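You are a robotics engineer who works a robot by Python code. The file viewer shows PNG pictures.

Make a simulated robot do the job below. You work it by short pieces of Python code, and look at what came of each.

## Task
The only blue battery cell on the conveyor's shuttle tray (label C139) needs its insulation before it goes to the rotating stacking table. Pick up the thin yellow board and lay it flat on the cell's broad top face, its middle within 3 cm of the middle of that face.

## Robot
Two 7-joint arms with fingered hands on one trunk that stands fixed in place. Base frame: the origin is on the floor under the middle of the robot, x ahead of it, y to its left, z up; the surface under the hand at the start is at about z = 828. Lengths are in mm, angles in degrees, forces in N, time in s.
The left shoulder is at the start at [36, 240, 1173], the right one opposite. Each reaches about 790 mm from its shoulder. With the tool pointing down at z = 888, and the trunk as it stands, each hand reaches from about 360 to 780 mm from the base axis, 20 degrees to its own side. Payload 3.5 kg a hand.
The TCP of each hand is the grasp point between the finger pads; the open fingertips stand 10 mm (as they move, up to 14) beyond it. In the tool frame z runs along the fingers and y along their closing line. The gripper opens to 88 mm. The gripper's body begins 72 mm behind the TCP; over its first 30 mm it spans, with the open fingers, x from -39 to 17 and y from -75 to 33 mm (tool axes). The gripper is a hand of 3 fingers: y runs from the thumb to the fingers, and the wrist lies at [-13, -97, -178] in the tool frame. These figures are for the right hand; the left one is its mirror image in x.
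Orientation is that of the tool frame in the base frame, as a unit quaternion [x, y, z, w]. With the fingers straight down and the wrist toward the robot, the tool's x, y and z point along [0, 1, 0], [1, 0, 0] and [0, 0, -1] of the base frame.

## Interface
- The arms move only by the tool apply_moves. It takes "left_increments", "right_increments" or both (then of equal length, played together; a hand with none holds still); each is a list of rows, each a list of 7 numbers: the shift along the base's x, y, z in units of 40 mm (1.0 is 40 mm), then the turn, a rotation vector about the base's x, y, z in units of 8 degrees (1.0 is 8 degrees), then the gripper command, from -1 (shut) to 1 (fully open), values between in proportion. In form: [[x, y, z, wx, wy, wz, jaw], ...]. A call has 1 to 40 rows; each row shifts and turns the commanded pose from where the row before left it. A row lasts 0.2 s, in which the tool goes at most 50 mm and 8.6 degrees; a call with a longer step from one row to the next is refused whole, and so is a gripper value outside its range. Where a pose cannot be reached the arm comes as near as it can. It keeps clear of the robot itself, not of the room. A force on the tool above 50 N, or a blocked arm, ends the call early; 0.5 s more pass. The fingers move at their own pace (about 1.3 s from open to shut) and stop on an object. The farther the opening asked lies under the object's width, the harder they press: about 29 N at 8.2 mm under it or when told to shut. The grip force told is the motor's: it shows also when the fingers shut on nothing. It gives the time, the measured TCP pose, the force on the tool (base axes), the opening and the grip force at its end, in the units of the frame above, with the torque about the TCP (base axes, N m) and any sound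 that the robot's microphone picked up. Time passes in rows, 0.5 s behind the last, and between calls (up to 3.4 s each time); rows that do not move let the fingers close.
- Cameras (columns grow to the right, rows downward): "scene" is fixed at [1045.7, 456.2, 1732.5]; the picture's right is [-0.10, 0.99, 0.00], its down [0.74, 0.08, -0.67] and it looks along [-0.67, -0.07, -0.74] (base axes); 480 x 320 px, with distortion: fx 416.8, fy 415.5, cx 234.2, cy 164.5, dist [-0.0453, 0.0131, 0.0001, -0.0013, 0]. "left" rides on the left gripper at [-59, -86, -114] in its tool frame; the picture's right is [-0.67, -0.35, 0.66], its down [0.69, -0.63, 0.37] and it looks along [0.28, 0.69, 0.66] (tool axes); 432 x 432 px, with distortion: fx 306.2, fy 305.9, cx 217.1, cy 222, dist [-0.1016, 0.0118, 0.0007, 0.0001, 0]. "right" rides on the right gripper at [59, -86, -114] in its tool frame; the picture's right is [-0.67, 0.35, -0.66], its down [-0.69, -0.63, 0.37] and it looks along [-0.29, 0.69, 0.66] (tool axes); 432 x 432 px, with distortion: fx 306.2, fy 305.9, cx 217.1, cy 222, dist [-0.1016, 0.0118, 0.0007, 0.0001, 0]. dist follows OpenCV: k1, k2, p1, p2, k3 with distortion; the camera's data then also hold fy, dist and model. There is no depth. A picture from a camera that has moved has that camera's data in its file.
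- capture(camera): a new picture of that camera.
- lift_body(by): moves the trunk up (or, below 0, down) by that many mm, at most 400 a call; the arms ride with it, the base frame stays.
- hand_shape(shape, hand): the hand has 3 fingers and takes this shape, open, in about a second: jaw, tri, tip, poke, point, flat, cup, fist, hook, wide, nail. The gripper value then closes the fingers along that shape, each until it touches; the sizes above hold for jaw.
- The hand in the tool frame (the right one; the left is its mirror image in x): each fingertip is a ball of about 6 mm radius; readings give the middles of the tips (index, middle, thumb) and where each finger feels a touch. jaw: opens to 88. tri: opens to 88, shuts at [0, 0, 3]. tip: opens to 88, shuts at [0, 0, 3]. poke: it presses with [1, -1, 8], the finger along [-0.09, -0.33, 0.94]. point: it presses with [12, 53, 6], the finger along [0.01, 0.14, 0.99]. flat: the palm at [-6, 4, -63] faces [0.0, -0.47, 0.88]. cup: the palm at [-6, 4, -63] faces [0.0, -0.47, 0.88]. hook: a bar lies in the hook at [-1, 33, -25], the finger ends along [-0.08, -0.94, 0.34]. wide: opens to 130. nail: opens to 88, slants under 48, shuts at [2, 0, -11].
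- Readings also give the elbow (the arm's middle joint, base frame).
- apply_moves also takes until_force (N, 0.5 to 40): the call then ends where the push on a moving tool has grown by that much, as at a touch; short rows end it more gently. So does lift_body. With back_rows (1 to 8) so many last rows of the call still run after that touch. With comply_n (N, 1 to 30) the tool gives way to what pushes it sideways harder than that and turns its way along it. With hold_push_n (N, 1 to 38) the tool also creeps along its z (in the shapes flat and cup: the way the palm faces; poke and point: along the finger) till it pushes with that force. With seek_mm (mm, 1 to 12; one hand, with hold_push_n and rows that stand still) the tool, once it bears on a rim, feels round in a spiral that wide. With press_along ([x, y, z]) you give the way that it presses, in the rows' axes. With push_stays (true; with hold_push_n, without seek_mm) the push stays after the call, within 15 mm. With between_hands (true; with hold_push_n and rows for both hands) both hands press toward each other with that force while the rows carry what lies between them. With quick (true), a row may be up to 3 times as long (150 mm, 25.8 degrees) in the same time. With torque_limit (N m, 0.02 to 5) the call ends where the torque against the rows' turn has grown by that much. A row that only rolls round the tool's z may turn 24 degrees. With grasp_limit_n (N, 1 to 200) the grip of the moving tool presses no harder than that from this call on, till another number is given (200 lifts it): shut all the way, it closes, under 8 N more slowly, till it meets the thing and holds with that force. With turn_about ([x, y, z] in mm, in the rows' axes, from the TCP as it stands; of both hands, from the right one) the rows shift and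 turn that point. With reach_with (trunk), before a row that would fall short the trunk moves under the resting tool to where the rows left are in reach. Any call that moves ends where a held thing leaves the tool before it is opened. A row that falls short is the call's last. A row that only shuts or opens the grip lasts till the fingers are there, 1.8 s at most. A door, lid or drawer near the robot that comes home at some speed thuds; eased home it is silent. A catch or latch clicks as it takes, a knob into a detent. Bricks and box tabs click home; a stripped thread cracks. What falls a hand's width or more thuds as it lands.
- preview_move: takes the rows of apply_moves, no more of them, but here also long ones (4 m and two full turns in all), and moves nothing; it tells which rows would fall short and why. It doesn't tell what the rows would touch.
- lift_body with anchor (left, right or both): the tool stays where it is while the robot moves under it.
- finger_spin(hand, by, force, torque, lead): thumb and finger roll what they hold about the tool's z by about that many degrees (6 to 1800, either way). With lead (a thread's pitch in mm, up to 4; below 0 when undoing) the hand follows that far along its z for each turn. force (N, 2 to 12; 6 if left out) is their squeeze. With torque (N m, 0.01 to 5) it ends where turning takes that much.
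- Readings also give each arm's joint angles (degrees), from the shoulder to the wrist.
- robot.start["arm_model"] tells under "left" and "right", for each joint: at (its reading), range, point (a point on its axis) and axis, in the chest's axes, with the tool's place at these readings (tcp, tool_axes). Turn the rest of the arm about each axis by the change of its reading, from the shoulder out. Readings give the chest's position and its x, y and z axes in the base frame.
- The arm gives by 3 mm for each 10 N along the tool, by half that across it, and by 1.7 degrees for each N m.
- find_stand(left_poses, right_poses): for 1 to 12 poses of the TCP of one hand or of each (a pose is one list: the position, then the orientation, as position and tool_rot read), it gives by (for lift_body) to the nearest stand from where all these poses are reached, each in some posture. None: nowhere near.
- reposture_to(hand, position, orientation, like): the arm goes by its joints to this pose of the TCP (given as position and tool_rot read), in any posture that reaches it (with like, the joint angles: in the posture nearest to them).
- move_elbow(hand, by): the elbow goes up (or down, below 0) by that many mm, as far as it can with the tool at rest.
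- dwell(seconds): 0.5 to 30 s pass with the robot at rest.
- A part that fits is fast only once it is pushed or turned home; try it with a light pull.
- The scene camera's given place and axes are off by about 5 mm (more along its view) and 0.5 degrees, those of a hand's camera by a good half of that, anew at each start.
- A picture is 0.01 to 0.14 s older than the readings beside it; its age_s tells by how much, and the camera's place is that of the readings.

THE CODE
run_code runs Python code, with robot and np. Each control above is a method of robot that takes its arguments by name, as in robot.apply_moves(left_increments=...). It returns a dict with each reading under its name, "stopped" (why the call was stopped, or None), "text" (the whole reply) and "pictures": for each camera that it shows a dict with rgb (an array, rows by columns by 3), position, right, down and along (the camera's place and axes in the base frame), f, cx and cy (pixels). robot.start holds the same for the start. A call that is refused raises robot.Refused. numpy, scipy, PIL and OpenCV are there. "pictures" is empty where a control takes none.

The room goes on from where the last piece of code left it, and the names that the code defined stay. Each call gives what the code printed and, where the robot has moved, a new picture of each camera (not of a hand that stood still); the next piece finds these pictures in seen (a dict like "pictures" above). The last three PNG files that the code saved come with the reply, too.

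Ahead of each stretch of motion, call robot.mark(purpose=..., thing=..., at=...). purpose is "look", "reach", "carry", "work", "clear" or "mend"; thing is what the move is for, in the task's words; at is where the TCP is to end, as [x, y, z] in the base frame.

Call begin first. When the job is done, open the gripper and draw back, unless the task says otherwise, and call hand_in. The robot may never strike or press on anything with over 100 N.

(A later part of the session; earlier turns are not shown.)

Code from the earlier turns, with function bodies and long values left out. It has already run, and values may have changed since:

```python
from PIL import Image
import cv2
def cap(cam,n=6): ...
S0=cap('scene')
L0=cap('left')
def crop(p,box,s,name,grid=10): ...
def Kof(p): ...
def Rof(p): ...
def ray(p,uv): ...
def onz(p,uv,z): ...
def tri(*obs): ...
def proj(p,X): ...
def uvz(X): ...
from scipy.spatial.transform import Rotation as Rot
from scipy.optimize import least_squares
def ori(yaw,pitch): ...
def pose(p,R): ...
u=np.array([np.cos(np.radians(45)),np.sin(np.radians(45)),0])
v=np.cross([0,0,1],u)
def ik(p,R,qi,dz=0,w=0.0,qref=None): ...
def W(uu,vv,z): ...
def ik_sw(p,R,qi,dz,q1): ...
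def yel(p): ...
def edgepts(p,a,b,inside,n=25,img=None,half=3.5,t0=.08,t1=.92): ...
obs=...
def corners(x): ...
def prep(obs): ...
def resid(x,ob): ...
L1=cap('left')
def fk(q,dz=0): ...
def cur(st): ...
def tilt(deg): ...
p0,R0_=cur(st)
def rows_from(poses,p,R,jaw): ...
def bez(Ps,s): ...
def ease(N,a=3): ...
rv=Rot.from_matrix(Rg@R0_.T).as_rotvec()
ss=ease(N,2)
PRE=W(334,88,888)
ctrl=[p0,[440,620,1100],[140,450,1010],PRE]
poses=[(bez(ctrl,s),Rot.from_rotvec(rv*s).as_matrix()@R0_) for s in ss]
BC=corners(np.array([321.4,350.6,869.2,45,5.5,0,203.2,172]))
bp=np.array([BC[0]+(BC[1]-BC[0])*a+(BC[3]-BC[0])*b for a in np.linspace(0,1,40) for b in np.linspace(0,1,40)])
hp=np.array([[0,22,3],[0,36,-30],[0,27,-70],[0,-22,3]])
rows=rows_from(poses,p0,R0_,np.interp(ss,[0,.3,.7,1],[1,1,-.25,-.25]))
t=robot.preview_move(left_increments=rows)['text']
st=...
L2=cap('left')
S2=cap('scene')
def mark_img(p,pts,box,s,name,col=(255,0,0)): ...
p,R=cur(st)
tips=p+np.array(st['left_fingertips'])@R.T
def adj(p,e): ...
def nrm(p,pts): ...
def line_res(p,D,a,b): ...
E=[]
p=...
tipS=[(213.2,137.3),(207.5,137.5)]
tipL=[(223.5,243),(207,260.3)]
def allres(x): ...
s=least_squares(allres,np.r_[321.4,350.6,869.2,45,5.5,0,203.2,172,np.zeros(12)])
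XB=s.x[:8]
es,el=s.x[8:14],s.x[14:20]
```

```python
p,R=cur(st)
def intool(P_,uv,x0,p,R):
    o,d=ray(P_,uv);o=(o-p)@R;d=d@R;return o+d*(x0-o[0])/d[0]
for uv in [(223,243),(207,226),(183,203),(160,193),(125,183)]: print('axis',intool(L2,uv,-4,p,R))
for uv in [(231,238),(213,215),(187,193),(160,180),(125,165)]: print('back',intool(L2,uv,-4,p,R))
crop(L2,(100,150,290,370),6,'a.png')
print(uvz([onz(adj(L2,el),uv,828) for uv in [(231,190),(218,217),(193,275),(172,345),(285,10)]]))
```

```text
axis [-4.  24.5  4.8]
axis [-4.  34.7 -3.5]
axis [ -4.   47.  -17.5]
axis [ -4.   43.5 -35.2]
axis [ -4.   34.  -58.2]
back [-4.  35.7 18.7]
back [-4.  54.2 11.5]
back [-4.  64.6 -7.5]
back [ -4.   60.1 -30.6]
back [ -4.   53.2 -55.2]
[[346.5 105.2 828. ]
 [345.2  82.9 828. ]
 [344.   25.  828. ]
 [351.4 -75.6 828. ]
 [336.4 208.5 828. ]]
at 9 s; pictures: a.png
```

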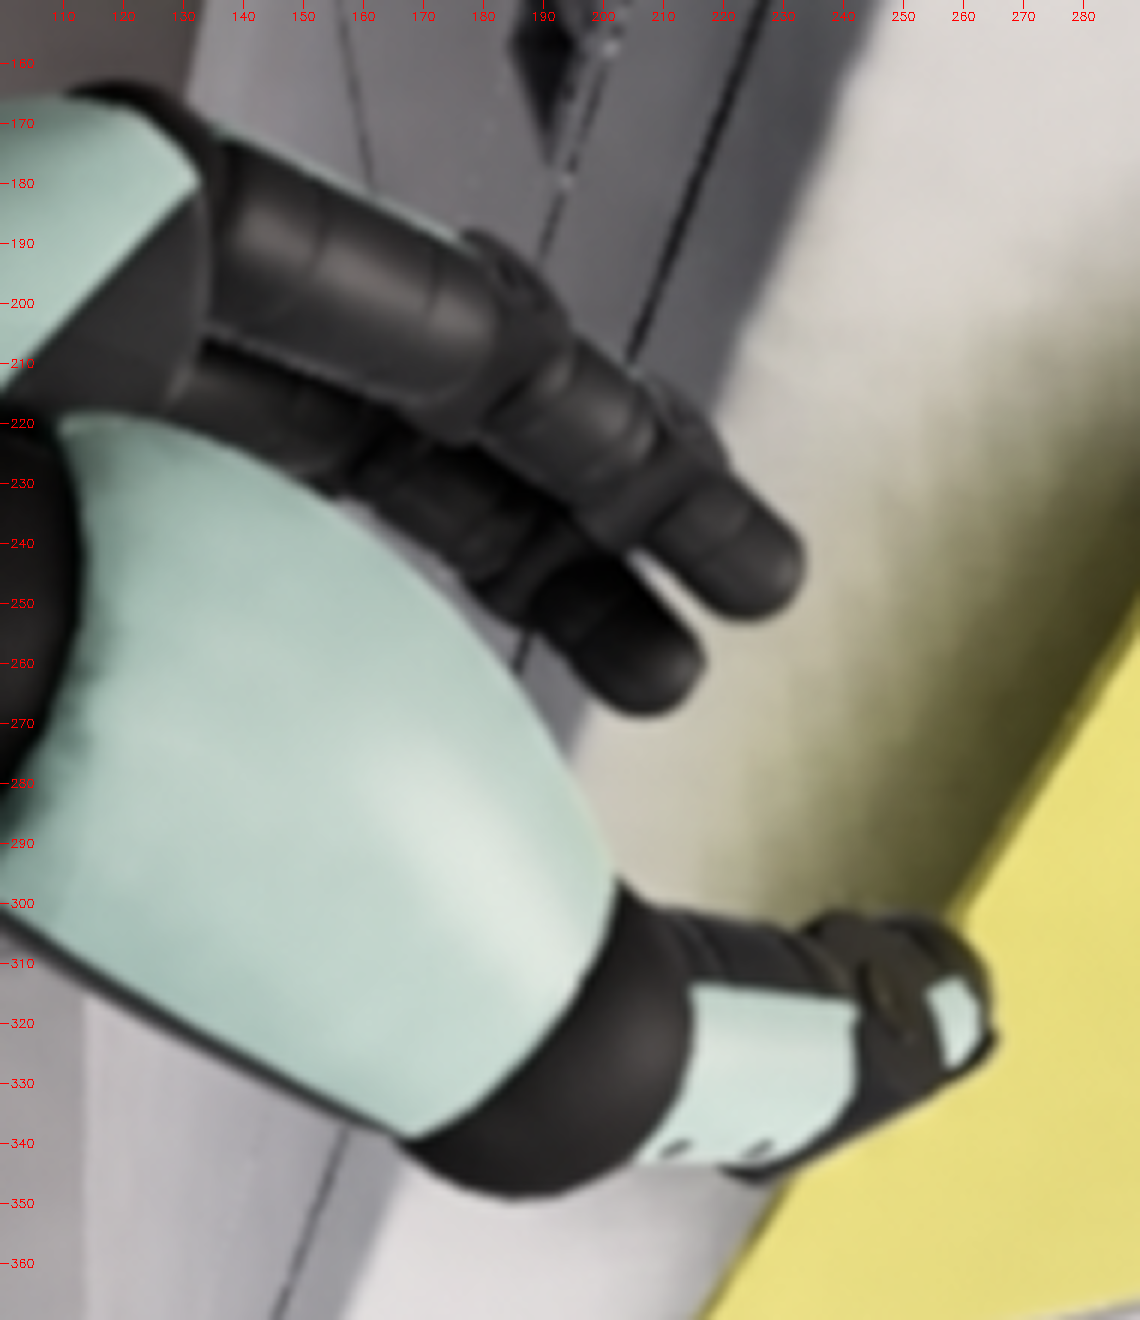

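```python
from scipy.spatial.transform import Slerp
def path(st,ctrl,R1,N,a=2):
    p,R=cur(st);rv=Rot.from_matrix(R1@R.T).as_rotvec();ss=ease(N,a)
    return [(bez([p]+ctrl,s),Rot.from_rotvec(rv*s).as_matrix()@R) for s in ss],p,R
def short(st):
    print('stopped',st['stopped'],'t',st['time']);p,R=cur(st)
    print('uvz',uvz(p),'z',(R[:,2]*100),'F',st['left_ft_force'],'T',st['left_torque'],'w',st['left_width'],st['left_grip_force'],'q',st['left_joint angles'])
    print('tips',st['left_fingertips'],uvz(p+np.array(st['left_fingertips'])@R.T))
    for l in st['text'].split('\n'):
        if 'touch' in l or 'sound' in l or 'feel' in l or 'mean' in l: print(l)
Rg=tilt(5.4)@ori(20,7)
G=W(387.5,62,875.5)
poses,p,R=path(st,[W(348,82,875.5),G],Rg,8)
rows=rows_from(poses,p,R,-0.40)
t=robot.preview_move(left_increments=rows)['text'];print(t)
if t.startswith('every row'):
    robot.mark(purpose='reach',thing='thin yellow board',at=list(map(float,G)))
    st=robot.apply_moves(left_increments=rows);short(st)
    L3=cap('left');p,R=cur(st);tips=p+np.array(st['left_fingertips'])@R.T
    mark_img(adj(L3,el),np.r_[corners(XB),tips],(120,160,380,400),5,'a.png')
```

```text
every row is in reach
left fingertips at the last pose, as now bent (base frame): [[228.0, 320.0, 852.0], [232.0, 307.0, 854.0], [236.0, 319.0, 897.0]]
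stopped None t 10.7
uvz [386.6  61.3 875.4] z [ 92.2  33.  -20.1] F [-0.4, 0.3, 0.7] T [0.01, 0.0, -0.02] w 24.4 0.1 q [-31.9, 36.1, -32.4, 117.5, -15.0, -59.4, -87.6]
tips [[-4.4, 18.7, 3.2], [9.1, 18.4, 4.6], [0.7, -18.8, 2.4]] [[387.6  65.  856.3]
 [383.2  52.1 856.8]
 [392.1  58.6 893.3]]
at 11 s; pictures: scene, left, a.png
```

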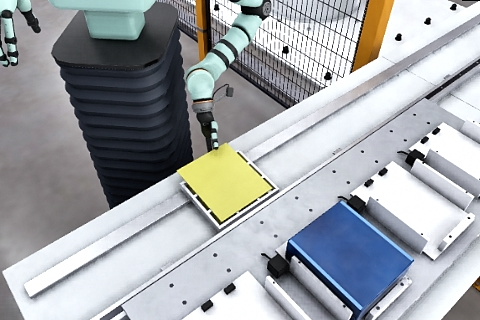

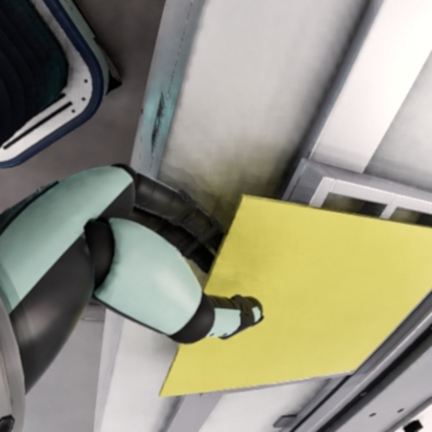

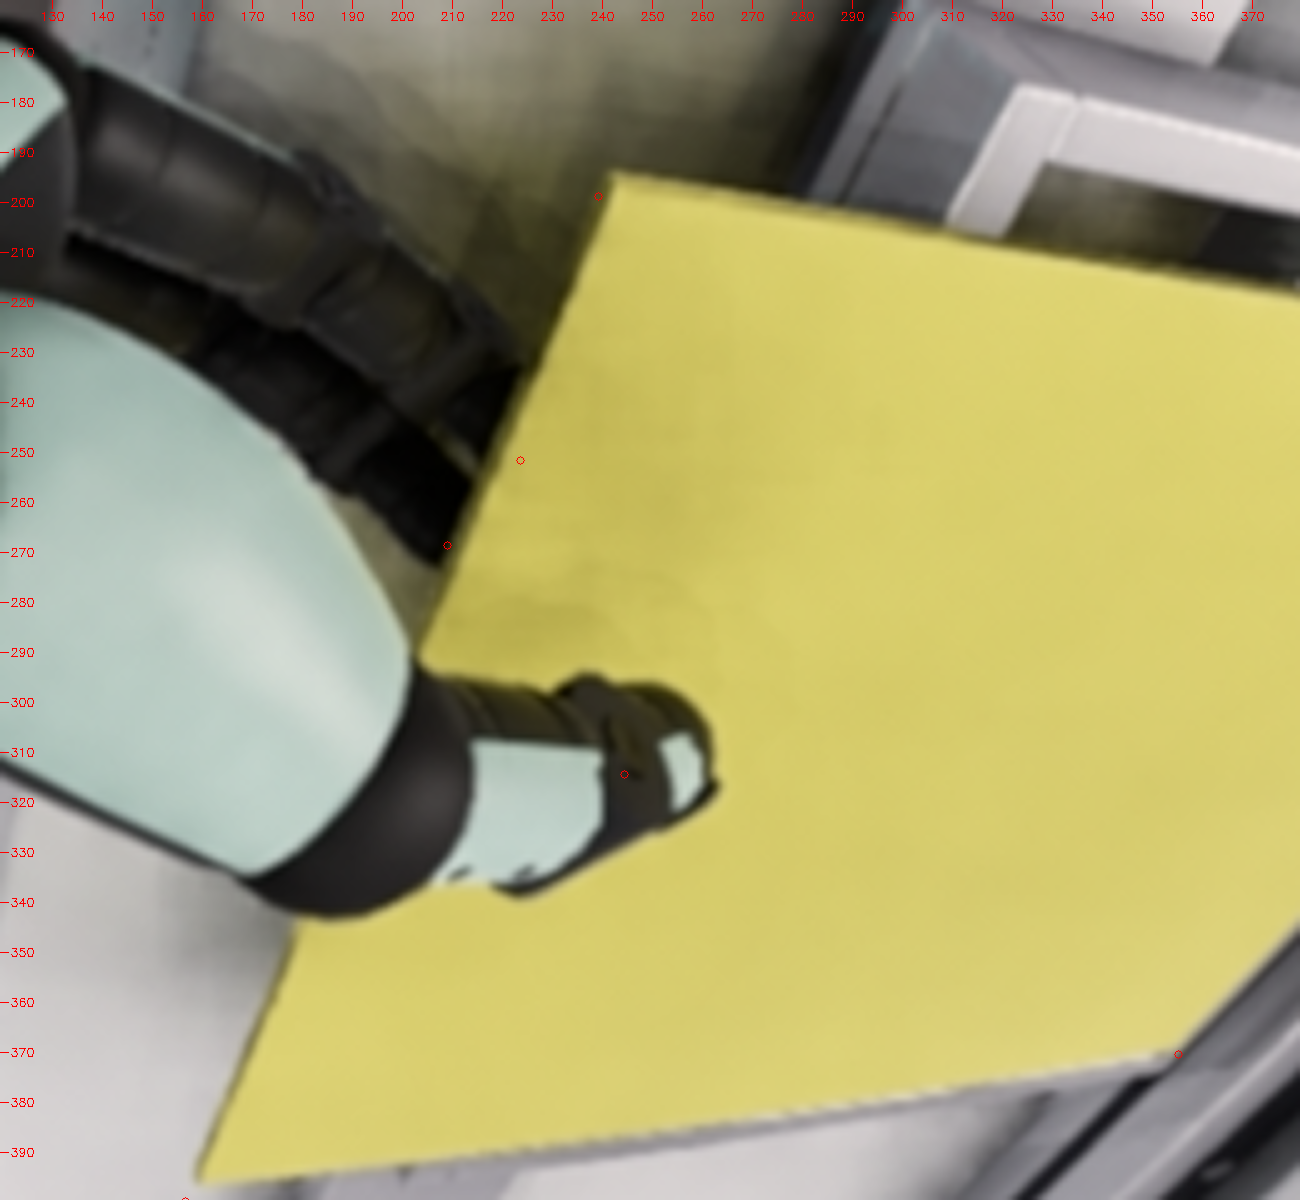

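```python
d=u*4.5+np.array([0,0,-2.])
p,R=cur(st)
robot.mark(purpose='reach',thing='thin yellow board',at=list(map(float,p+d)))
rows=[[*map(float,d/40),0,0,0,-0.45],[0,0,0,0,0,0,-1],[0,0,0,0,0,0,-1],[0,0,0,0,0,0,-1]]
st=robot.apply_moves(left_increments=rows);short(st);print(st['text'])
L4=cap('left');p,R=cur(st);tips=p+np.array(st['left_fingertips'])@R.T
mark_img(adj(L4,el),np.r_[corners(XB),tips],(120,160,400,410),5,'a.png')
```

```text
stopped None t 13.3
uvz [390.3  61.2 873. ] z [ 92.2  33.  -20.1] F [-1.0, -0.1, 0.3] T [-0.02, 0.0, -0.01] w 0.0 29.7 q [-31.2, 36.3, -32.3, 116.8, -14.5, -59.1, -87.7]
tips [[-5.2, 6.0, 2.5], [8.4, 6.2, 3.1], [0.9, -3.5, 2.0]] [[393.5  65.2 866.4]
 [388.3  52.7 866.6]
 [392.4  59.4 876.1]]
left_mean force: [0.33, 0.15, 0.04]
left_touch: [[-5.0, 2.8, 3.0], [8.5, 3.2, 3.2], [0.8, -0.1, 1.9]]
right_mean force: [0.22, -0.05, 0.34]
time: 13.3
left_position: [232.7, 319.3, 873.0]
left_tool_rot: [0.641, -0.435, 0.373, -0.51]
left_ft_force: [-1.0, -0.1, 0.3]
left_mean force: [0.33, 0.15, 0.04]
left_torque: [-0.02, 0.0, -0.01]
left_width: 0.0
left_grip_force: 29.7
left_shape: jaw
left_fingertips: [[-5.2, 6.0, 2.5], [8.4, 6.2, 3.1], [0.9, -3.5, 2.0]]
left_touch: [[-5.0, 2.8, 3.0], [8.5, 3.2, 3.2], [0.8, -0.1, 1.9]]
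left_joint angles: [-31.2, 36.3, -32.3, 116.8, -14.5, -59.1, -87.7]
left_elbow: [-133.5, 398.4, 1124.9]
right_position: [466.2, 40.3, 1345.2]
right_tool_rot: [0.707, 0.707, -0.004, 0.0]
right_ft_force: [-0.3, 0.1, -1.0]
right_mean force: [0.22, -0.05, 0.34]
right_torque: [-0.02, 0.0, 0.02]
right_width: 87.6
right_grip_force: 0.0
right_shape: jaw
right_fingertips: [[5.2, 49.4, 1.4], [-9.0, 50.0, 3.2], [0.6, -49.9, 1.6]]
right_joint angles: [128.6, 34.5, -97.8, 91.4, -109.4, 82.1, -120.1]
right_elbow: [259.5, -236.8, 1573.3]
left joints allow a turn about the tool's z of: [80.0, -200.0]
trunk travel left (down, up): [-420.0, 35.0]
chest position: [-28.1, 1.5, 1348.3]
chest axes: [[1.0, 0.0, -0.0046], [0.0, 1.0, -0.0012], [0.0046, 0.0012, 1.0]]
at 13 s; pictures: scene, left, a.png
```

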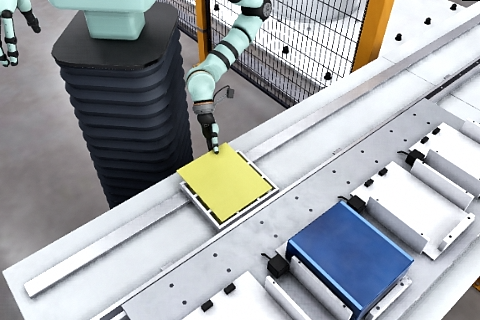

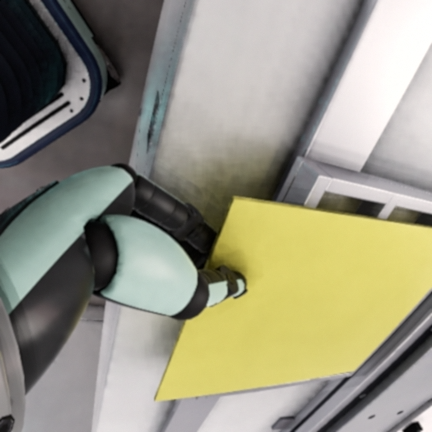

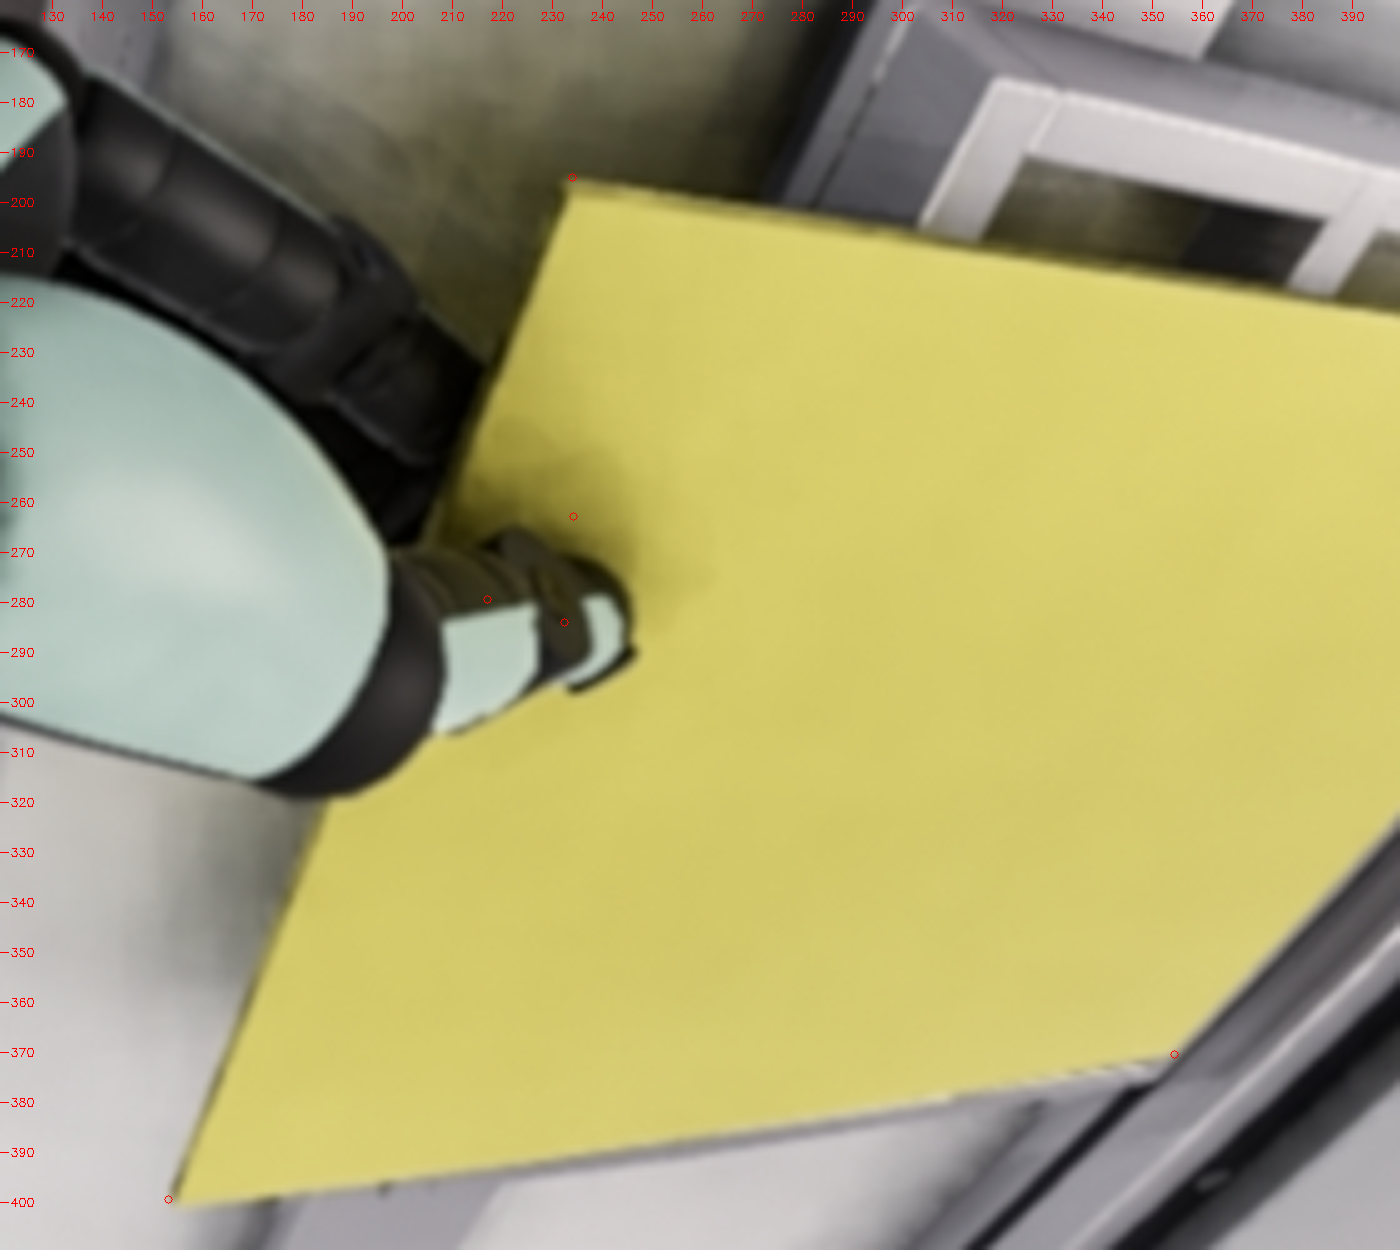

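```python
p,R=cur(st)
R1=tilt(-10)@R
T1=p+np.array([0,0,75.])+u*8
poses,p,R=path(st,[p+[0,0,40],T1],R1,9,3)
rows=rows_from(poses,p,R,-1)
t=robot.preview_move(left_increments=rows)['text'];print(t)
def fitboard(Lp,Sp,x0,fix=(202.,172.7),verbose=True):
    x=np.array(x0[:6],float);cams=[adj(Lp,el),adj(Sp,es)]
    for half in (12,6,3.5,3.5):
        C=corners(np.r_[x,fix]);O=[]
        for c in cams:
            pc=proj(c,C)
            for i in range(4):
                seg=proj(c,np.linspace(C[i],C[(i+1)%4],4));pts=[]
                for k in range(3):
                    e=edgepts(c,seg[k],seg[k+1],pc.mean(0),n=8,half=half*(1 if c is cams[0] else .7),t0=.15,t1=.85)
                    if len(e): pts+=list(e)
                if pts: O.append((c,i,nrm(c,pts)))
        f=lambda x:np.concatenate([line_res(c,D,*corners(np.r_[x,fix])[[i,(i+1)%4]])*(1 if c is cams[0] else .7) for c,i,D in O])
        s=least_squares(f,x,loss='cauchy',f_scale=1.);x=s.x
    if verbose: print('board centre',uvz(x[:3]),'yaw,pitch,roll',x[3:],'median res',np.median(np.abs(s.fun)).round(2),len(s.fun));print(uvz(corners(np.r_[x,fix])))
    return np.r_[x,fix]
def ride(X,a,b):
    (p0,R0),(p1,R1)=a,b;D=R1@R0.T
    return np.r_[p1+D@(X[:3]-p0),(Rot.from_matrix(D)*Rot.from_euler('ZYX',X[3:6],degrees=True)).as_euler('ZYX',degrees=True),X[6:]]
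X4=fitboard(L4,cap('scene'),XB);P4=cur(st)
if t.startswith('every row'):
    robot.mark(purpose='carry',thing='thin yellow board',at=list(map(float,T1)))
    st=robot.apply_moves(left_increments=rows);short(st)
    L5=cap('left');S5=cap('scene');Xp=ride(X4,P4,cur(st));print('if rigid',uvz(Xp[:3]),Xp[3:6])
    mark_img(adj(L5,el),corners(Xp),(100,130,432,432),4,'a.png');mark_img(adj(S5,es),corners(Xp),(150,80,300,240),7,'b.png')
```

```text
every row is in reach
left fingertips at the last pose, as now bent (base frame): [[240.0, 331.0, 942.0], [245.0, 319.0, 942.0], [241.0, 326.0, 951.0]]
board centre [477.2  20.  863.3] yaw,pitch,roll [45.1  5.8  0. ] median res 0.11 169
[[377.  -66.6 873.5]
 [376.6 106.1 873.6]
 [577.5 106.5 853. ]
 [577.9 -66.2 853. ]]
stopped None t 15.6
uvz [398.1  60.  948.5] z [93.6 34.9 -5.2] F [0.8, 0.8, -1.4] T [-0.07, 0.16, -0.03] w 0.0 28.9 q [-35.7, 36.8, -30.1, 128.5, -20.4, -66.6, -88.5]
tips [[-4.1, 6.4, 2.7], [9.9, 5.0, 2.0], [-0.5, -3.9, 1.8]] [[402.1  62.9 942.1]
 [395.6  50.4 943. ]
 [400.1  59.5 952.3]]
left_touch: [[-6.0, 2.6, 4.4], [9.0, 2.6, 4.9], [-0.6, -2.0, 0.8]]
if rigid [485.6  19.1 953.3] [45.4 -3.7  0.1]
at 16 s; pictures: scene, left, a.png, b.png
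```

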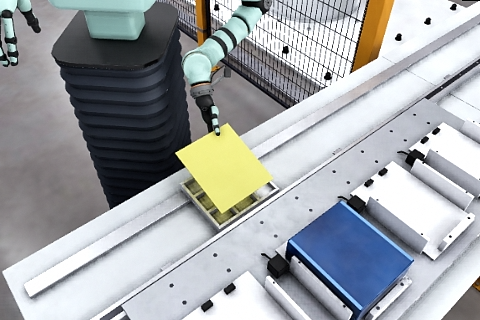

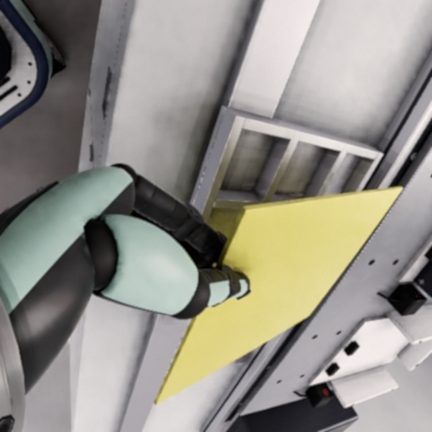

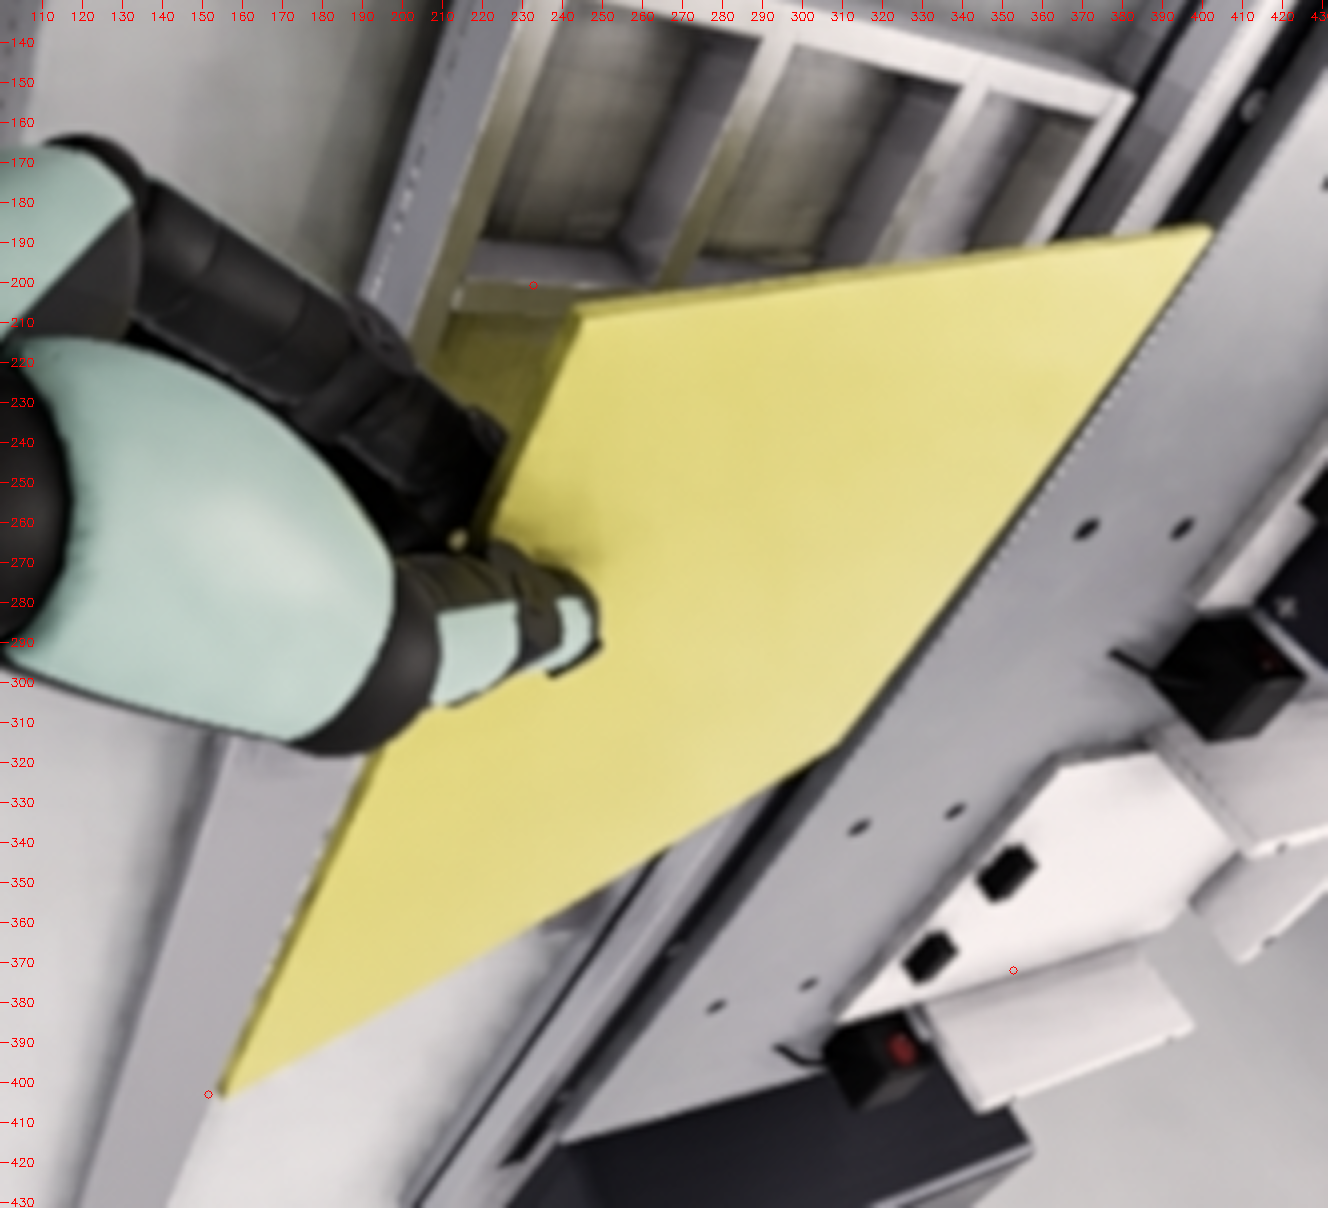

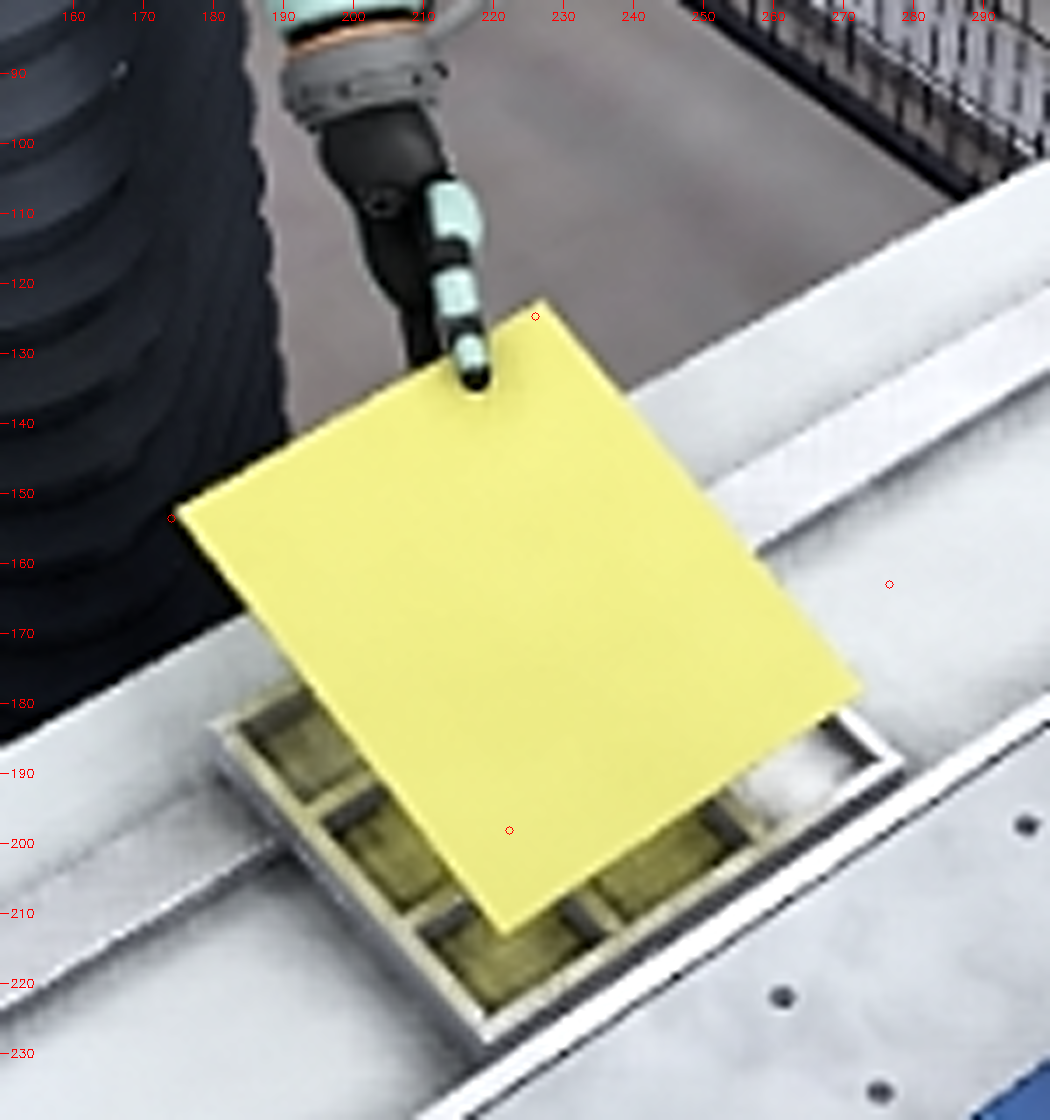

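```python
def fitcorners(Lp,lc,Sp,sc,x0):
    cl,cs=adj(Lp,el),adj(Sp,es)
    def f(x):
        C=corners(np.r_[x,202,172.7]);r=[]
        for c,d in ((cl,lc),(cs,sc)):
            pc=proj(c,C)
            for i,uv in d.items(): r+=list(pc[i]-uv)
        return r
    s=least_squares(f,x0[:6]);print(np.abs(s.fun).max());return np.r_[s.x,202,172.7]
X5=fitcorners(L5,{0:(155,404),1:(245,209.5),2:(402.5,187.3),3:(309,315.5)},S5,{0:(174.5,152.3),1:(227,122.3),2:(273,178),3:(221.5,213)},Xp)
X5=fitboard(L5,S5,X5);P5=cur(st)
def inboard(X,pts): return (np.array(pts)-X[:3])@Rot.from_euler('ZYX',X[3:6],degrees=True).as_matrix()+[101,0,0]
def showtips(X,st):
    p,R=cur(st);print('tips in board (depth,side,h)',inboard(X,p+np.array(st['left_fingertips'])@R.T))
showtips(X5,st)
print(inboard(X4,P4[0]+np.array([[-5.2, 6.0, 2.5], [8.4, 6.2, 3.1], [0.9, -3.5, 2.0]])@P4[1].T))
L5b=cap('left');print(np.abs(L5b['rgb'].astype(float)-L5['rgb']).mean(),L5b['position']-L5['position'])
X5b=fitboard(L5b,cap('scene'),X5)
```

```text
1.037110783100701
board centre [481.2  21.8 920.8] yaw,pitch,roll [45.6 17.7  1.6] median res 0.18 185
[[385.2 -65.5 949.3]
 [384.7 107.1 953.7]
 [577.2 109.2 892.4]
 [577.6 -63.4 887.9]]
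tips in board (depth,side,h) [[19.6 41.8 -4.7]
 [13.1 29.4 -5.5]
 [14.6 38.6  4.5]]
[[17.5 45.4 -5.4]
 [12.3 32.9 -5.7]
 [15.4 39.6  4.1]]
0.7211183984910837 [0. 0. 0.]
board centre [481.2  21.8 920.8] yaw,pitch,roll [45.6 17.7  1.6] median res 0.18 185
[[385.2 -65.5 949.3]
 [384.7 107.1 953.7]
 [577.2 109.2 892.4]
 [577.6 -63.4 887.9]]
at 16 s; pictures: none, as the robot has not moved
```

```python
p,R=cur(st)
R1=Rot.from_rotvec([0,0,np.radians(-.4)]).as_matrix()@tilt(-6)@R
T1=W(740,102,1028)
poses,p,R=path(st,[W(420,62,1050),W(600,90,1065),T1],R1,22,4)
for pp,RR in poses[::3]:
    C=uvz(corners(ride(X5,P5,(pp,RR))));print(uvz(pp).round(),'far edge',C[3].round())
rows=rows_from(poses,p,R,-1)
t=robot.preview_move(left_increments=rows)['text'];print(t)
if t.startswith('every row'):
    robot.mark(purpose='carry',thing='thin yellow board',at=list(map(float,T1)))
    st=robot.apply_moves(left_increments=rows);short(st)
    L6=cap('left');S6=cap('scene');Xp=ride(X5,P5,cur(st));print('if rigid',uvz(Xp[:3]),Xp[3:6])
    X6=fitboard(L6,S6,Xp);P6=cur(st);showtips(X6,st)
    CC=np.array([W(759.5,-24,948.5),W(759.5,150,948.5),W(964.5,150,948.5),W(964.5,-24,948.5)])
    mark_img(adj(L6,el),np.r_[corners(X6),CC],(100,100,432,432),4,'a.png');mark_img(adj(S6,es),np.r_[corners(X6),CC],(260,140,440,320),6,'b.png')
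```

```text
[399.  60. 952.] far edge [579. -63. 892.]
[413.  62. 981.] far edge [593. -62. 923.]
[ 450.   67. 1015.] far edge [631. -57. 959.]
[ 504.   74. 1036.] far edge [686. -50. 984.]
[ 569.   83. 1045.] far edge [752. -41. 996.]
[ 640.   92. 1045.] far edge [823. -33. 999.]
[ 709.   99. 1035.] far edge [893. -25. 992.]
[ 740.  102. 1028.] far edge [924. -23. 987.]
every row is in reach
left fingertips at the last pose, as now bent (base frame): [[453.0, 602.0, 1022.0], [457.0, 589.0, 1022.0], [453.0, 598.0, 1032.0]]
stopped None t 20.4
uvz [ 742.2  101.5 1026.8] z [93.8 34.3  4.4] F [-0.1, 0.2, -2.8] T [-0.04, 0.18, 0.0] w 0.0 28.6 q [-5.2, 67.4, -15.5, 91.6, 20.9, -35.4, -109.1]
tips [[-5.4, 4.8, 1.8], [7.8, 5.3, 1.5], [0.5, -5.5, 2.1]] [[ 746.4  105.9 1022.5]
 [ 740.7   94.1 1021. ]
 [ 743.5   99.9 1032.3]]
left_touch: [[-5.0, 1.9, 3.1], [6.1, 3.8, 5.5], [0.3, -0.4, 0.8]]
if rigid [ 827.4   62.8 1008.1] [45.2 11.7  1.3]
board centre [ 827.5   65.  1006.7] yaw,pitch,roll [47.5  9.3  7.1] median res 0.36 184
[[ 729.9  -25.  1012.5]
 [ 725.8  146.3 1033.6]
 [ 925.   155.1 1001. ]
 [ 929.1  -16.3  979.9]]
tips in board (depth,side,h) [[20.3 44.4 -2.7]
 [14.4 32.7 -3.8]
 [15.6 39.7  7.1]]
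at 20 s; pictures: scene, left, a.png, b.png
```

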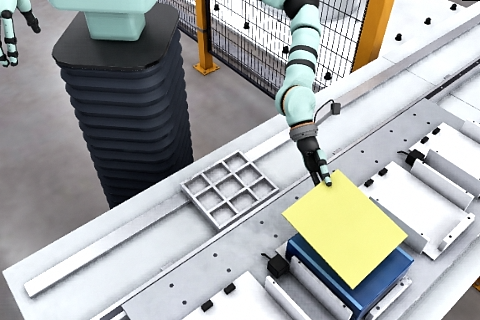

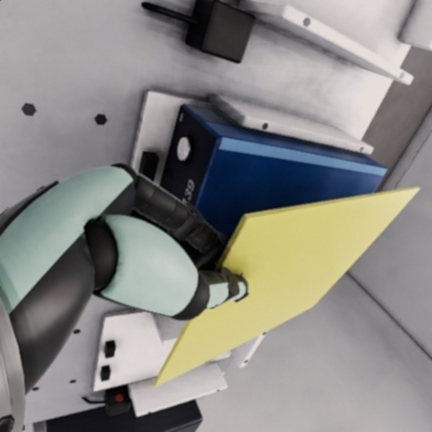

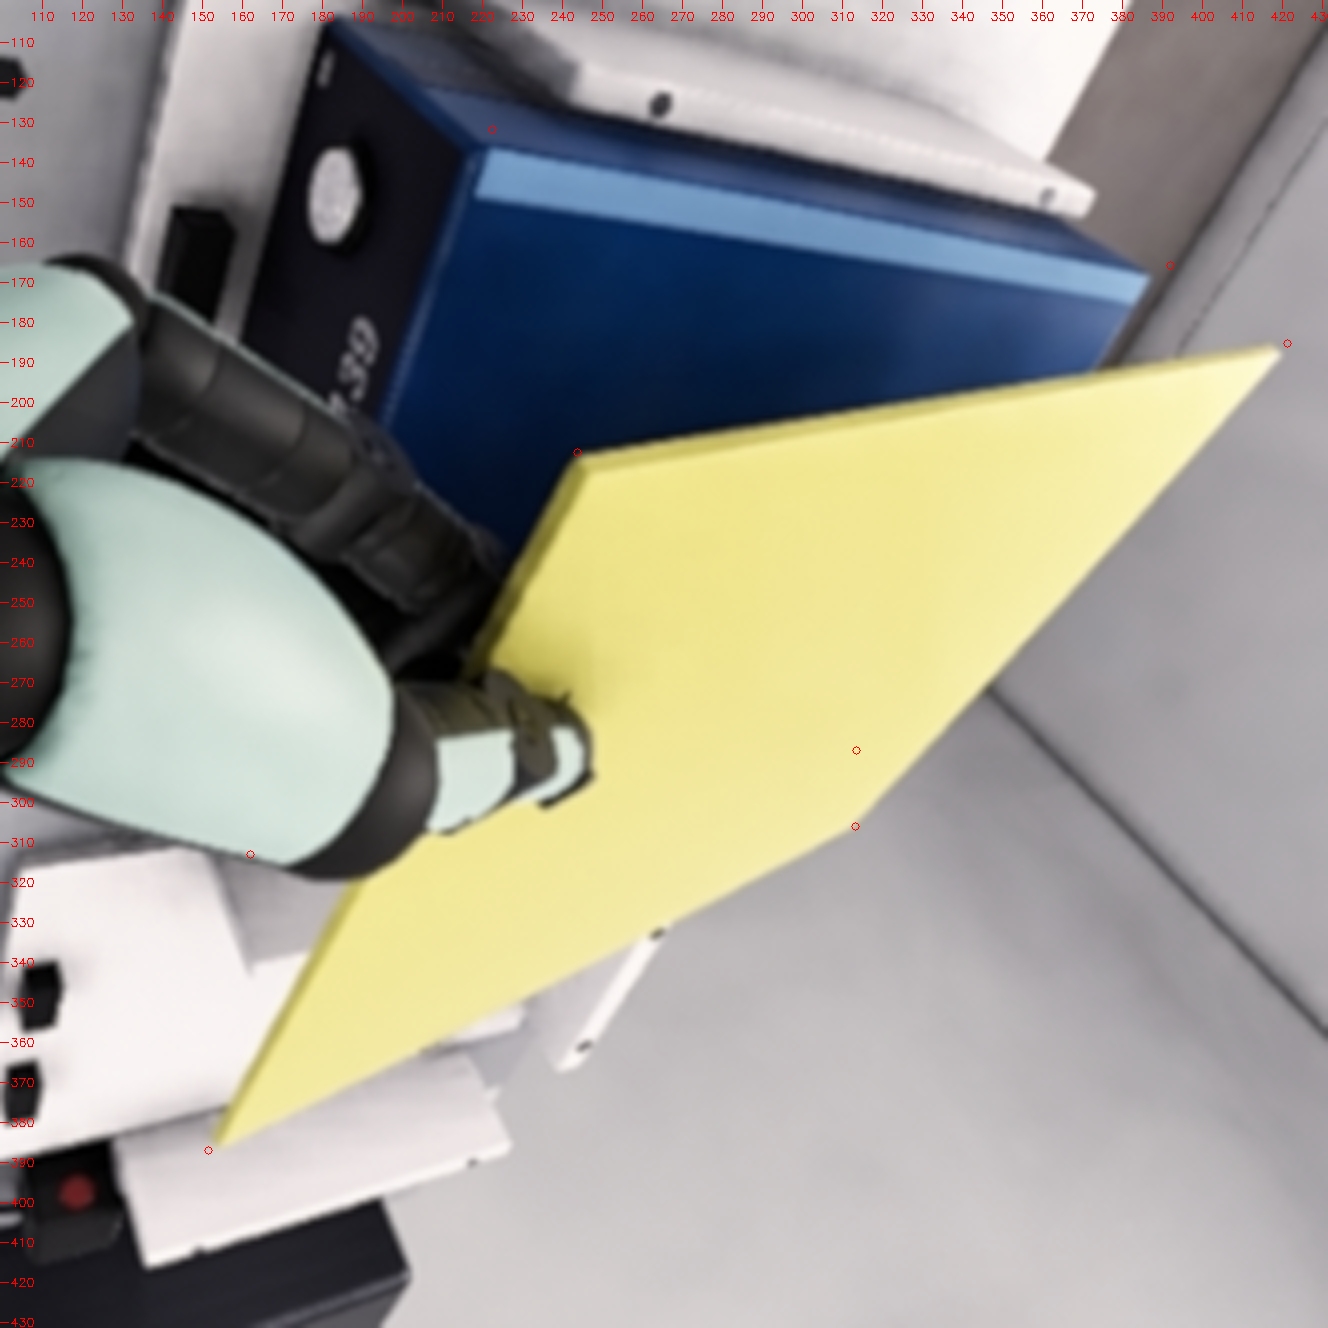

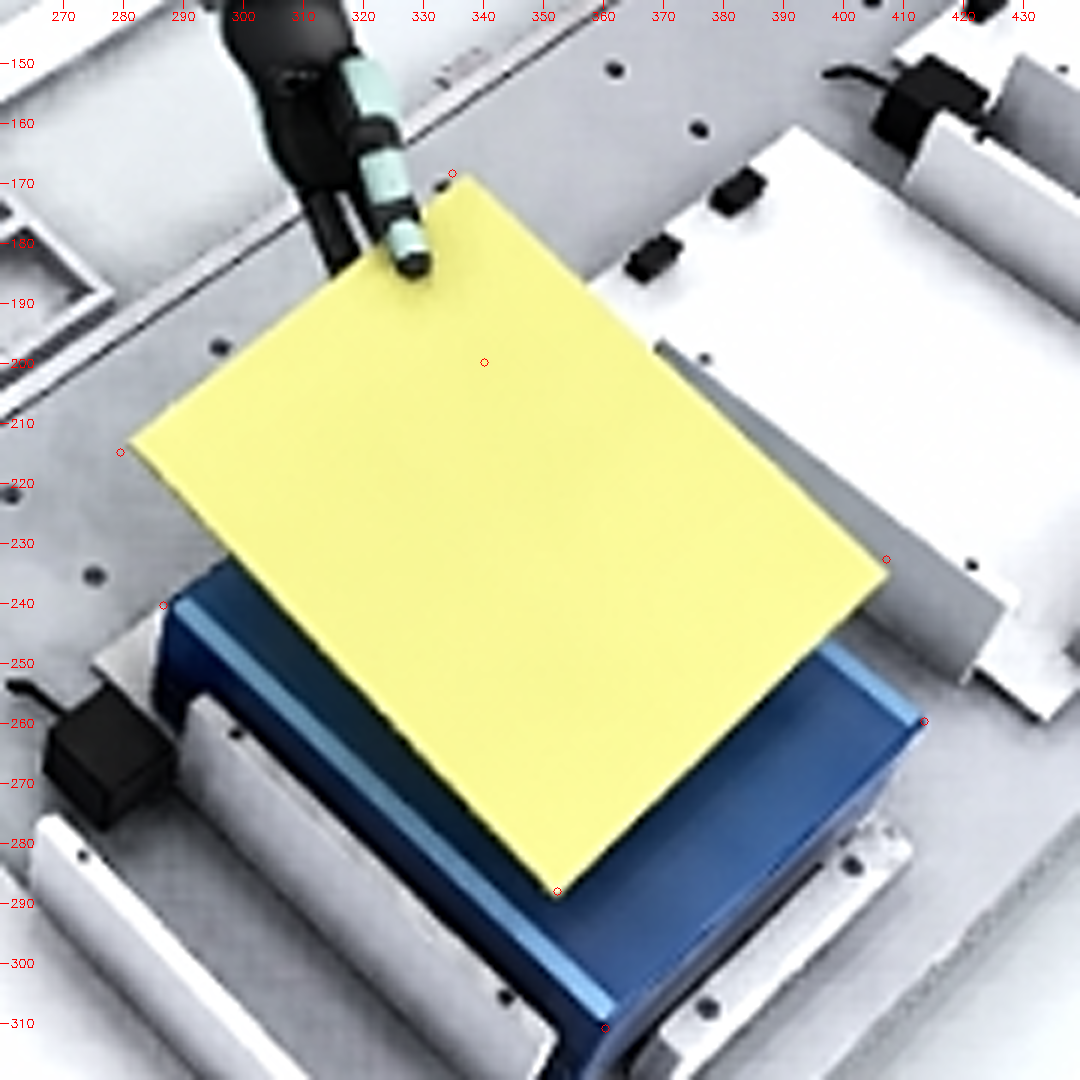

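```python
def rect(x,l,w): return corners(np.r_[x,l,w])
cellobs=[('l',L6,1,(221.5,136.5)),('l',L6,2,(386.8,168)),('s',S0,0,(288.3,240.5)),('s',S0,1,(341,200)),('s',S0,2,(412.8,259)),('s',S0,3,(360.3,309.7)),
 ('l',L0,0,(237,240.7)),('l',L0,2,(135.5,328)),('l',L1,0,(291.5,270)),('l',L1,3,(216.7,264.3))]
b6=[('l',L6,0,(153,386.5)),('l',L6,1,(245,218)),('l',L6,2,(420,187.5)),('l',L6,3,(313.5,305.5)),('s',S6,0,(280.7,213)),('s',S6,1,(337,168)),('s',S6,2,(407.7,235.2)),('s',S6,3,(352.2,289.3))]
def res2(x):
    r=[allres(x[:20])];e={'s':x[8:14],'l':x[14:20]}
    C=rect(np.r_[x[20:24],0,0],x[24],x[25]);Bq=rect(x[26:32],x[6],x[7])
    for c,p,i,uv in cellobs: r.append((proj(adj(p,e[c]),C[i])[0]-uv)/.8)
    for c,p,i,uv in b6: r.append((proj(adj(p,e[c]),Bq[i])[0]-uv)/.8)
    return np.concatenate(r)
s=least_squares(res2,np.r_[XB,es,el,W(862,63,948.5),45,204,173,X6[:6]]);x=s.x
np.set_printoptions(precision=2);print(x[:20]);np.set_printoptions(precision=1);print(s.fun[-36:]*.8)
es2,el2=x[8:14],x[14:20]
XC=np.r_[x[20:24],0,0,x[24:26]];print('cell',uvz(XC[:3]),XC[3:]);print(uvz(corners(XC)))
X6=np.r_[x[26:32],x[6:8]];print('board',uvz(X6[:3]),X6[3:]);print(uvz(corners(X6)));showtips(X6,st)
c6=adj(L6,el2)
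print('front edge',uvz([onz(c6,uv,XC[2]) for uv in [(216.5,139),(205,175),(196,203)]]))
print('terminal',uvz(tri((c6,(183,148)),(adj(L1,el2),(289.7,351.5)))[0]),'stop',uvz(tri((c6,(143,151)),(adj(L1,el2),(308.5,343)))[0]))
```

```text
[358.99 363.89 847.14  44.49  12.85   3.04 192.63 167.27   9.63  12.73
  -9.44  -1.78   0.2    1.29  53.95  33.33  28.75   4.33  -6.24  -1.12]
[ -5.9  -6.4   0.6   1.6   1.2   3.6   0.7   2.9  -1.6   1.2  -1.1   1.4
 -11.6  -4.3  -0.4  -8.1  -4.8   1.3   4.6   3.    2.1  -1.3  -0.5   0.2
  -1.3   1.   -1.4   1.7   3.2   1.6   2.9  -2.4  -0.7  -3.   -0.5  -1.6]
cell [902.2  40.8 932. ] [ 44.4   0.    0.  194.  169.9]
[[ 804.3  -43.1  932. ]
 [ 806.1  126.8  932. ]
 [1000.2  124.7  932. ]
 [ 998.3  -45.1  932. ]]
board [ 870.    44.  1004.3] [ 47.6  15.7  10.7 192.6 167.3]
[[ 776.9  -42.5 1015.5]
 [ 778.   122.1 1045.4]
 [ 963.2  130.4  993.1]
 [ 962.1  -34.2  963.2]]
tips in board (depth,side,h) [[-20.1  63.4 -27.5]
 [-25.8  51.5 -28.4]
 [-25.9  59.2 -17.9]]
front edge [[808.7 120.5 932. ]
 [807.8  91.7 932. ]
 [806.9  67.  932. ]]
terminal [801.8  95.4 877.4] stop [775.3  74.9 855. ]
at 20 s; pictures: none, as the robot has not moved
```

```python
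tips=np.array([W(334.4,93.3,868.1),W(328.,81.1,870.3)])
s=least_squares(res2,np.r_[XB,es,el,W(862,63,948.5),45,204,173,W(827.5,65,1006.7),47.5,9.3,7.1]);x=s.x
np.set_printoptions(precision=2);print(x[:20]);np.set_printoptions(precision=1);print(s.fun[-36:]*.8)
es2,el2=x[8:14],x[14:20]
XC=np.r_[x[20:24],0,0,x[24:26]];print('cell',uvz(XC[:3]),XC[3:]);print(uvz(corners(XC)))
X6=np.r_[x[26:32],x[6:8]];print('board',uvz(X6[:3]),X6[3:]);print(uvz(corners(X6)));showtips(X6,st)
c6=adj(L6,el2)
print('front edge',uvz([onz(c6,uv,XC[2]) for uv in [(216.5,139),(205,175),(196,203)]]))
print('terminal',uvz(tri((c6,(183,148)),(adj(L1,el2),(289.7,351.5)))[0]),'stop',uvz(tri((c6,(143,151)),(adj(L1,el2),(308.5,343)))[0]))
```

```text
[322.85 352.15 863.58  45.01   5.44  -0.03 202.02 171.67  -0.9    3.57
   8.64  -0.13   0.1    0.08   0.09  -0.09  -2.48   0.02  -0.11   0.17]
[ 0.1  0.1  1.1 -0.3 -0.5 -0.  -0.5  0.6 -0.4  0.2 -0.4 -0.2  0.3  0.8
  1.  -0.4 -0.4 -0.4 -0.1 -0.1 -0.5  0.7  0.5 -0.4 -0.1 -0.1 -0.9  0.3
 -0.5  2.1 -1.1  0.6  0.8 -1.5  1.1 -0.1]
cell [859.6  62.2 949.1] [ 45.    0.    0.  199.8 170.8]
[[759.7 -23.2 949.1]
 [759.7 147.6 949.1]
 [959.4 147.7 949.1]
 [959.5 -23.1 949.1]]
board [ 828.    64.1 1007.1] [ 47.4   9.6   7.5 202.  171.7]
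[[ 730.2  -25.1 1013. ]
 [ 726.8  145.1 1034.9]
 [ 925.9  153.4 1001.3]
 [ 929.2  -16.9  979.3]]
tips in board (depth,side,h) [[19.7 45.  -4. ]
 [13.9 33.3 -5. ]
 [15.  40.4  5.8]]
front edge [[756.6 145.4 949.1]
 [756.9 119.5 949.1]
 [757.   97.1 949.1]]
terminal [749.8 125.6 920.8] stop [734.7 103.6 881.7]
at 20 s; pictures: none, as the robot has not moved
```

```python
es,el=es2,el2
p,R=cur(st);P6=(p,R)
Rb=Rot.from_euler('ZYX',X6[3:6],degrees=True).as_matrix();Rt=Rot.from_euler('ZYX',[45,6,0.5],degrees=True).as_matrix()
R1=Rt@Rb.T@R
Xq=ride(X6,P6,(p,R1));dv=62.3-Xq[:3]@v
tp=np.array(st['left_fingertips'])@R1.T;print(uvz(tp),dv,R1[:,2]*100)
T1=W(757-2.5-6-(tp@u).max(),p@v+dv,962)
print(uvz(T1),uvz(corners(ride(X6,P6,(T1,R1)))))
poses,p,R=path(st,[T1+[0,0,25],T1],R1,10,3)
rows=rows_from(poses,p,R,-1)
t=robot.preview_move(left_increments=rows)['text'];print(t)
if t.startswith('every row'):
    robot.mark(purpose='carry',thing='thin yellow board',at=list(map(float,T1-[0,0,10])))
    st=robot.apply_moves(left_increments=rows);short(st)
    L7=cap('left');S7=cap('scene');Xp=ride(X6,P6,cur(st));print('if rigid',uvz(Xp[:3]),Xp[3:6])
    X7=fitboard(L7,S7,Xp);P7=cur(st);showtips(X7,st)
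    CC=corners(XC)
    mark_img(adj(L7,el),np.r_[corners(X7),CC],(100,100,432,432),4,'a.png');mark_img(adj(S7,es),np.r_[corners(X7),CC],(260,140,440,320),6,'b.png')
```

```text
[[ 4.6  3.7 -4.5]
 [-1.4 -8.  -5. ]
 [ 0.9 -1.   5.8]] 2.082104399902832 [93.4 32.3 15.3]
[743.9 103.6 962. ] [[729.1 -23.5 962.4]
 [729.3 148.1 963.9]
 [930.2 148.1 942.8]
 [930.1 -23.5 941.3]]
every row is in reach
left fingertips at the last pose, as now bent (base frame): [[452.0, 605.0, 958.0], [457.0, 593.0, 957.0], [452.0, 600.0, 968.0]]
stopped None t 22.8
uvz [742.9 104.8 962.5] z [93.4 32.2 15.6] F [-0.2, 0.2, -0.7] T [-0.03, 0.1, 0.01] w 0.0 28.6 q [-4.5, 51.4, -10.7, 76.3, -1.5, -16.0, -111.4]
tips [[-4.4, 4.0, 2.0], [10.3, 6.2, 2.5], [2.9, -5.3, 2.0]] [[747.2 107.6 958.9]
 [741.5  94.  956.7]
 [742.6 101.7 968. ]]
left_touch: [[-4.6, 1.1, 2.8], [11.9, 3.1, 6.2], [3.0, -2.4, 0.6]]
if rigid [828.8  63.5 953.4] [45.   5.7  0.8]
board centre [817.3  42.8 958.8] yaw,pitch,roll [31.8  0.5  4.5] median res 0.24 183
[[699.2 -17.8 952.9]
 [738.7 149.7 966.5]
 [935.4 103.5 964.6]
 [895.8 -64.1 951.1]]
tips in board (depth,side,h) [[17.9 46.8 -4.4]
 [15.5 32.2 -5.4]
 [14.8 40.7  5.3]]
at 23 s; pictures: scene, left, a.png, b.png
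```

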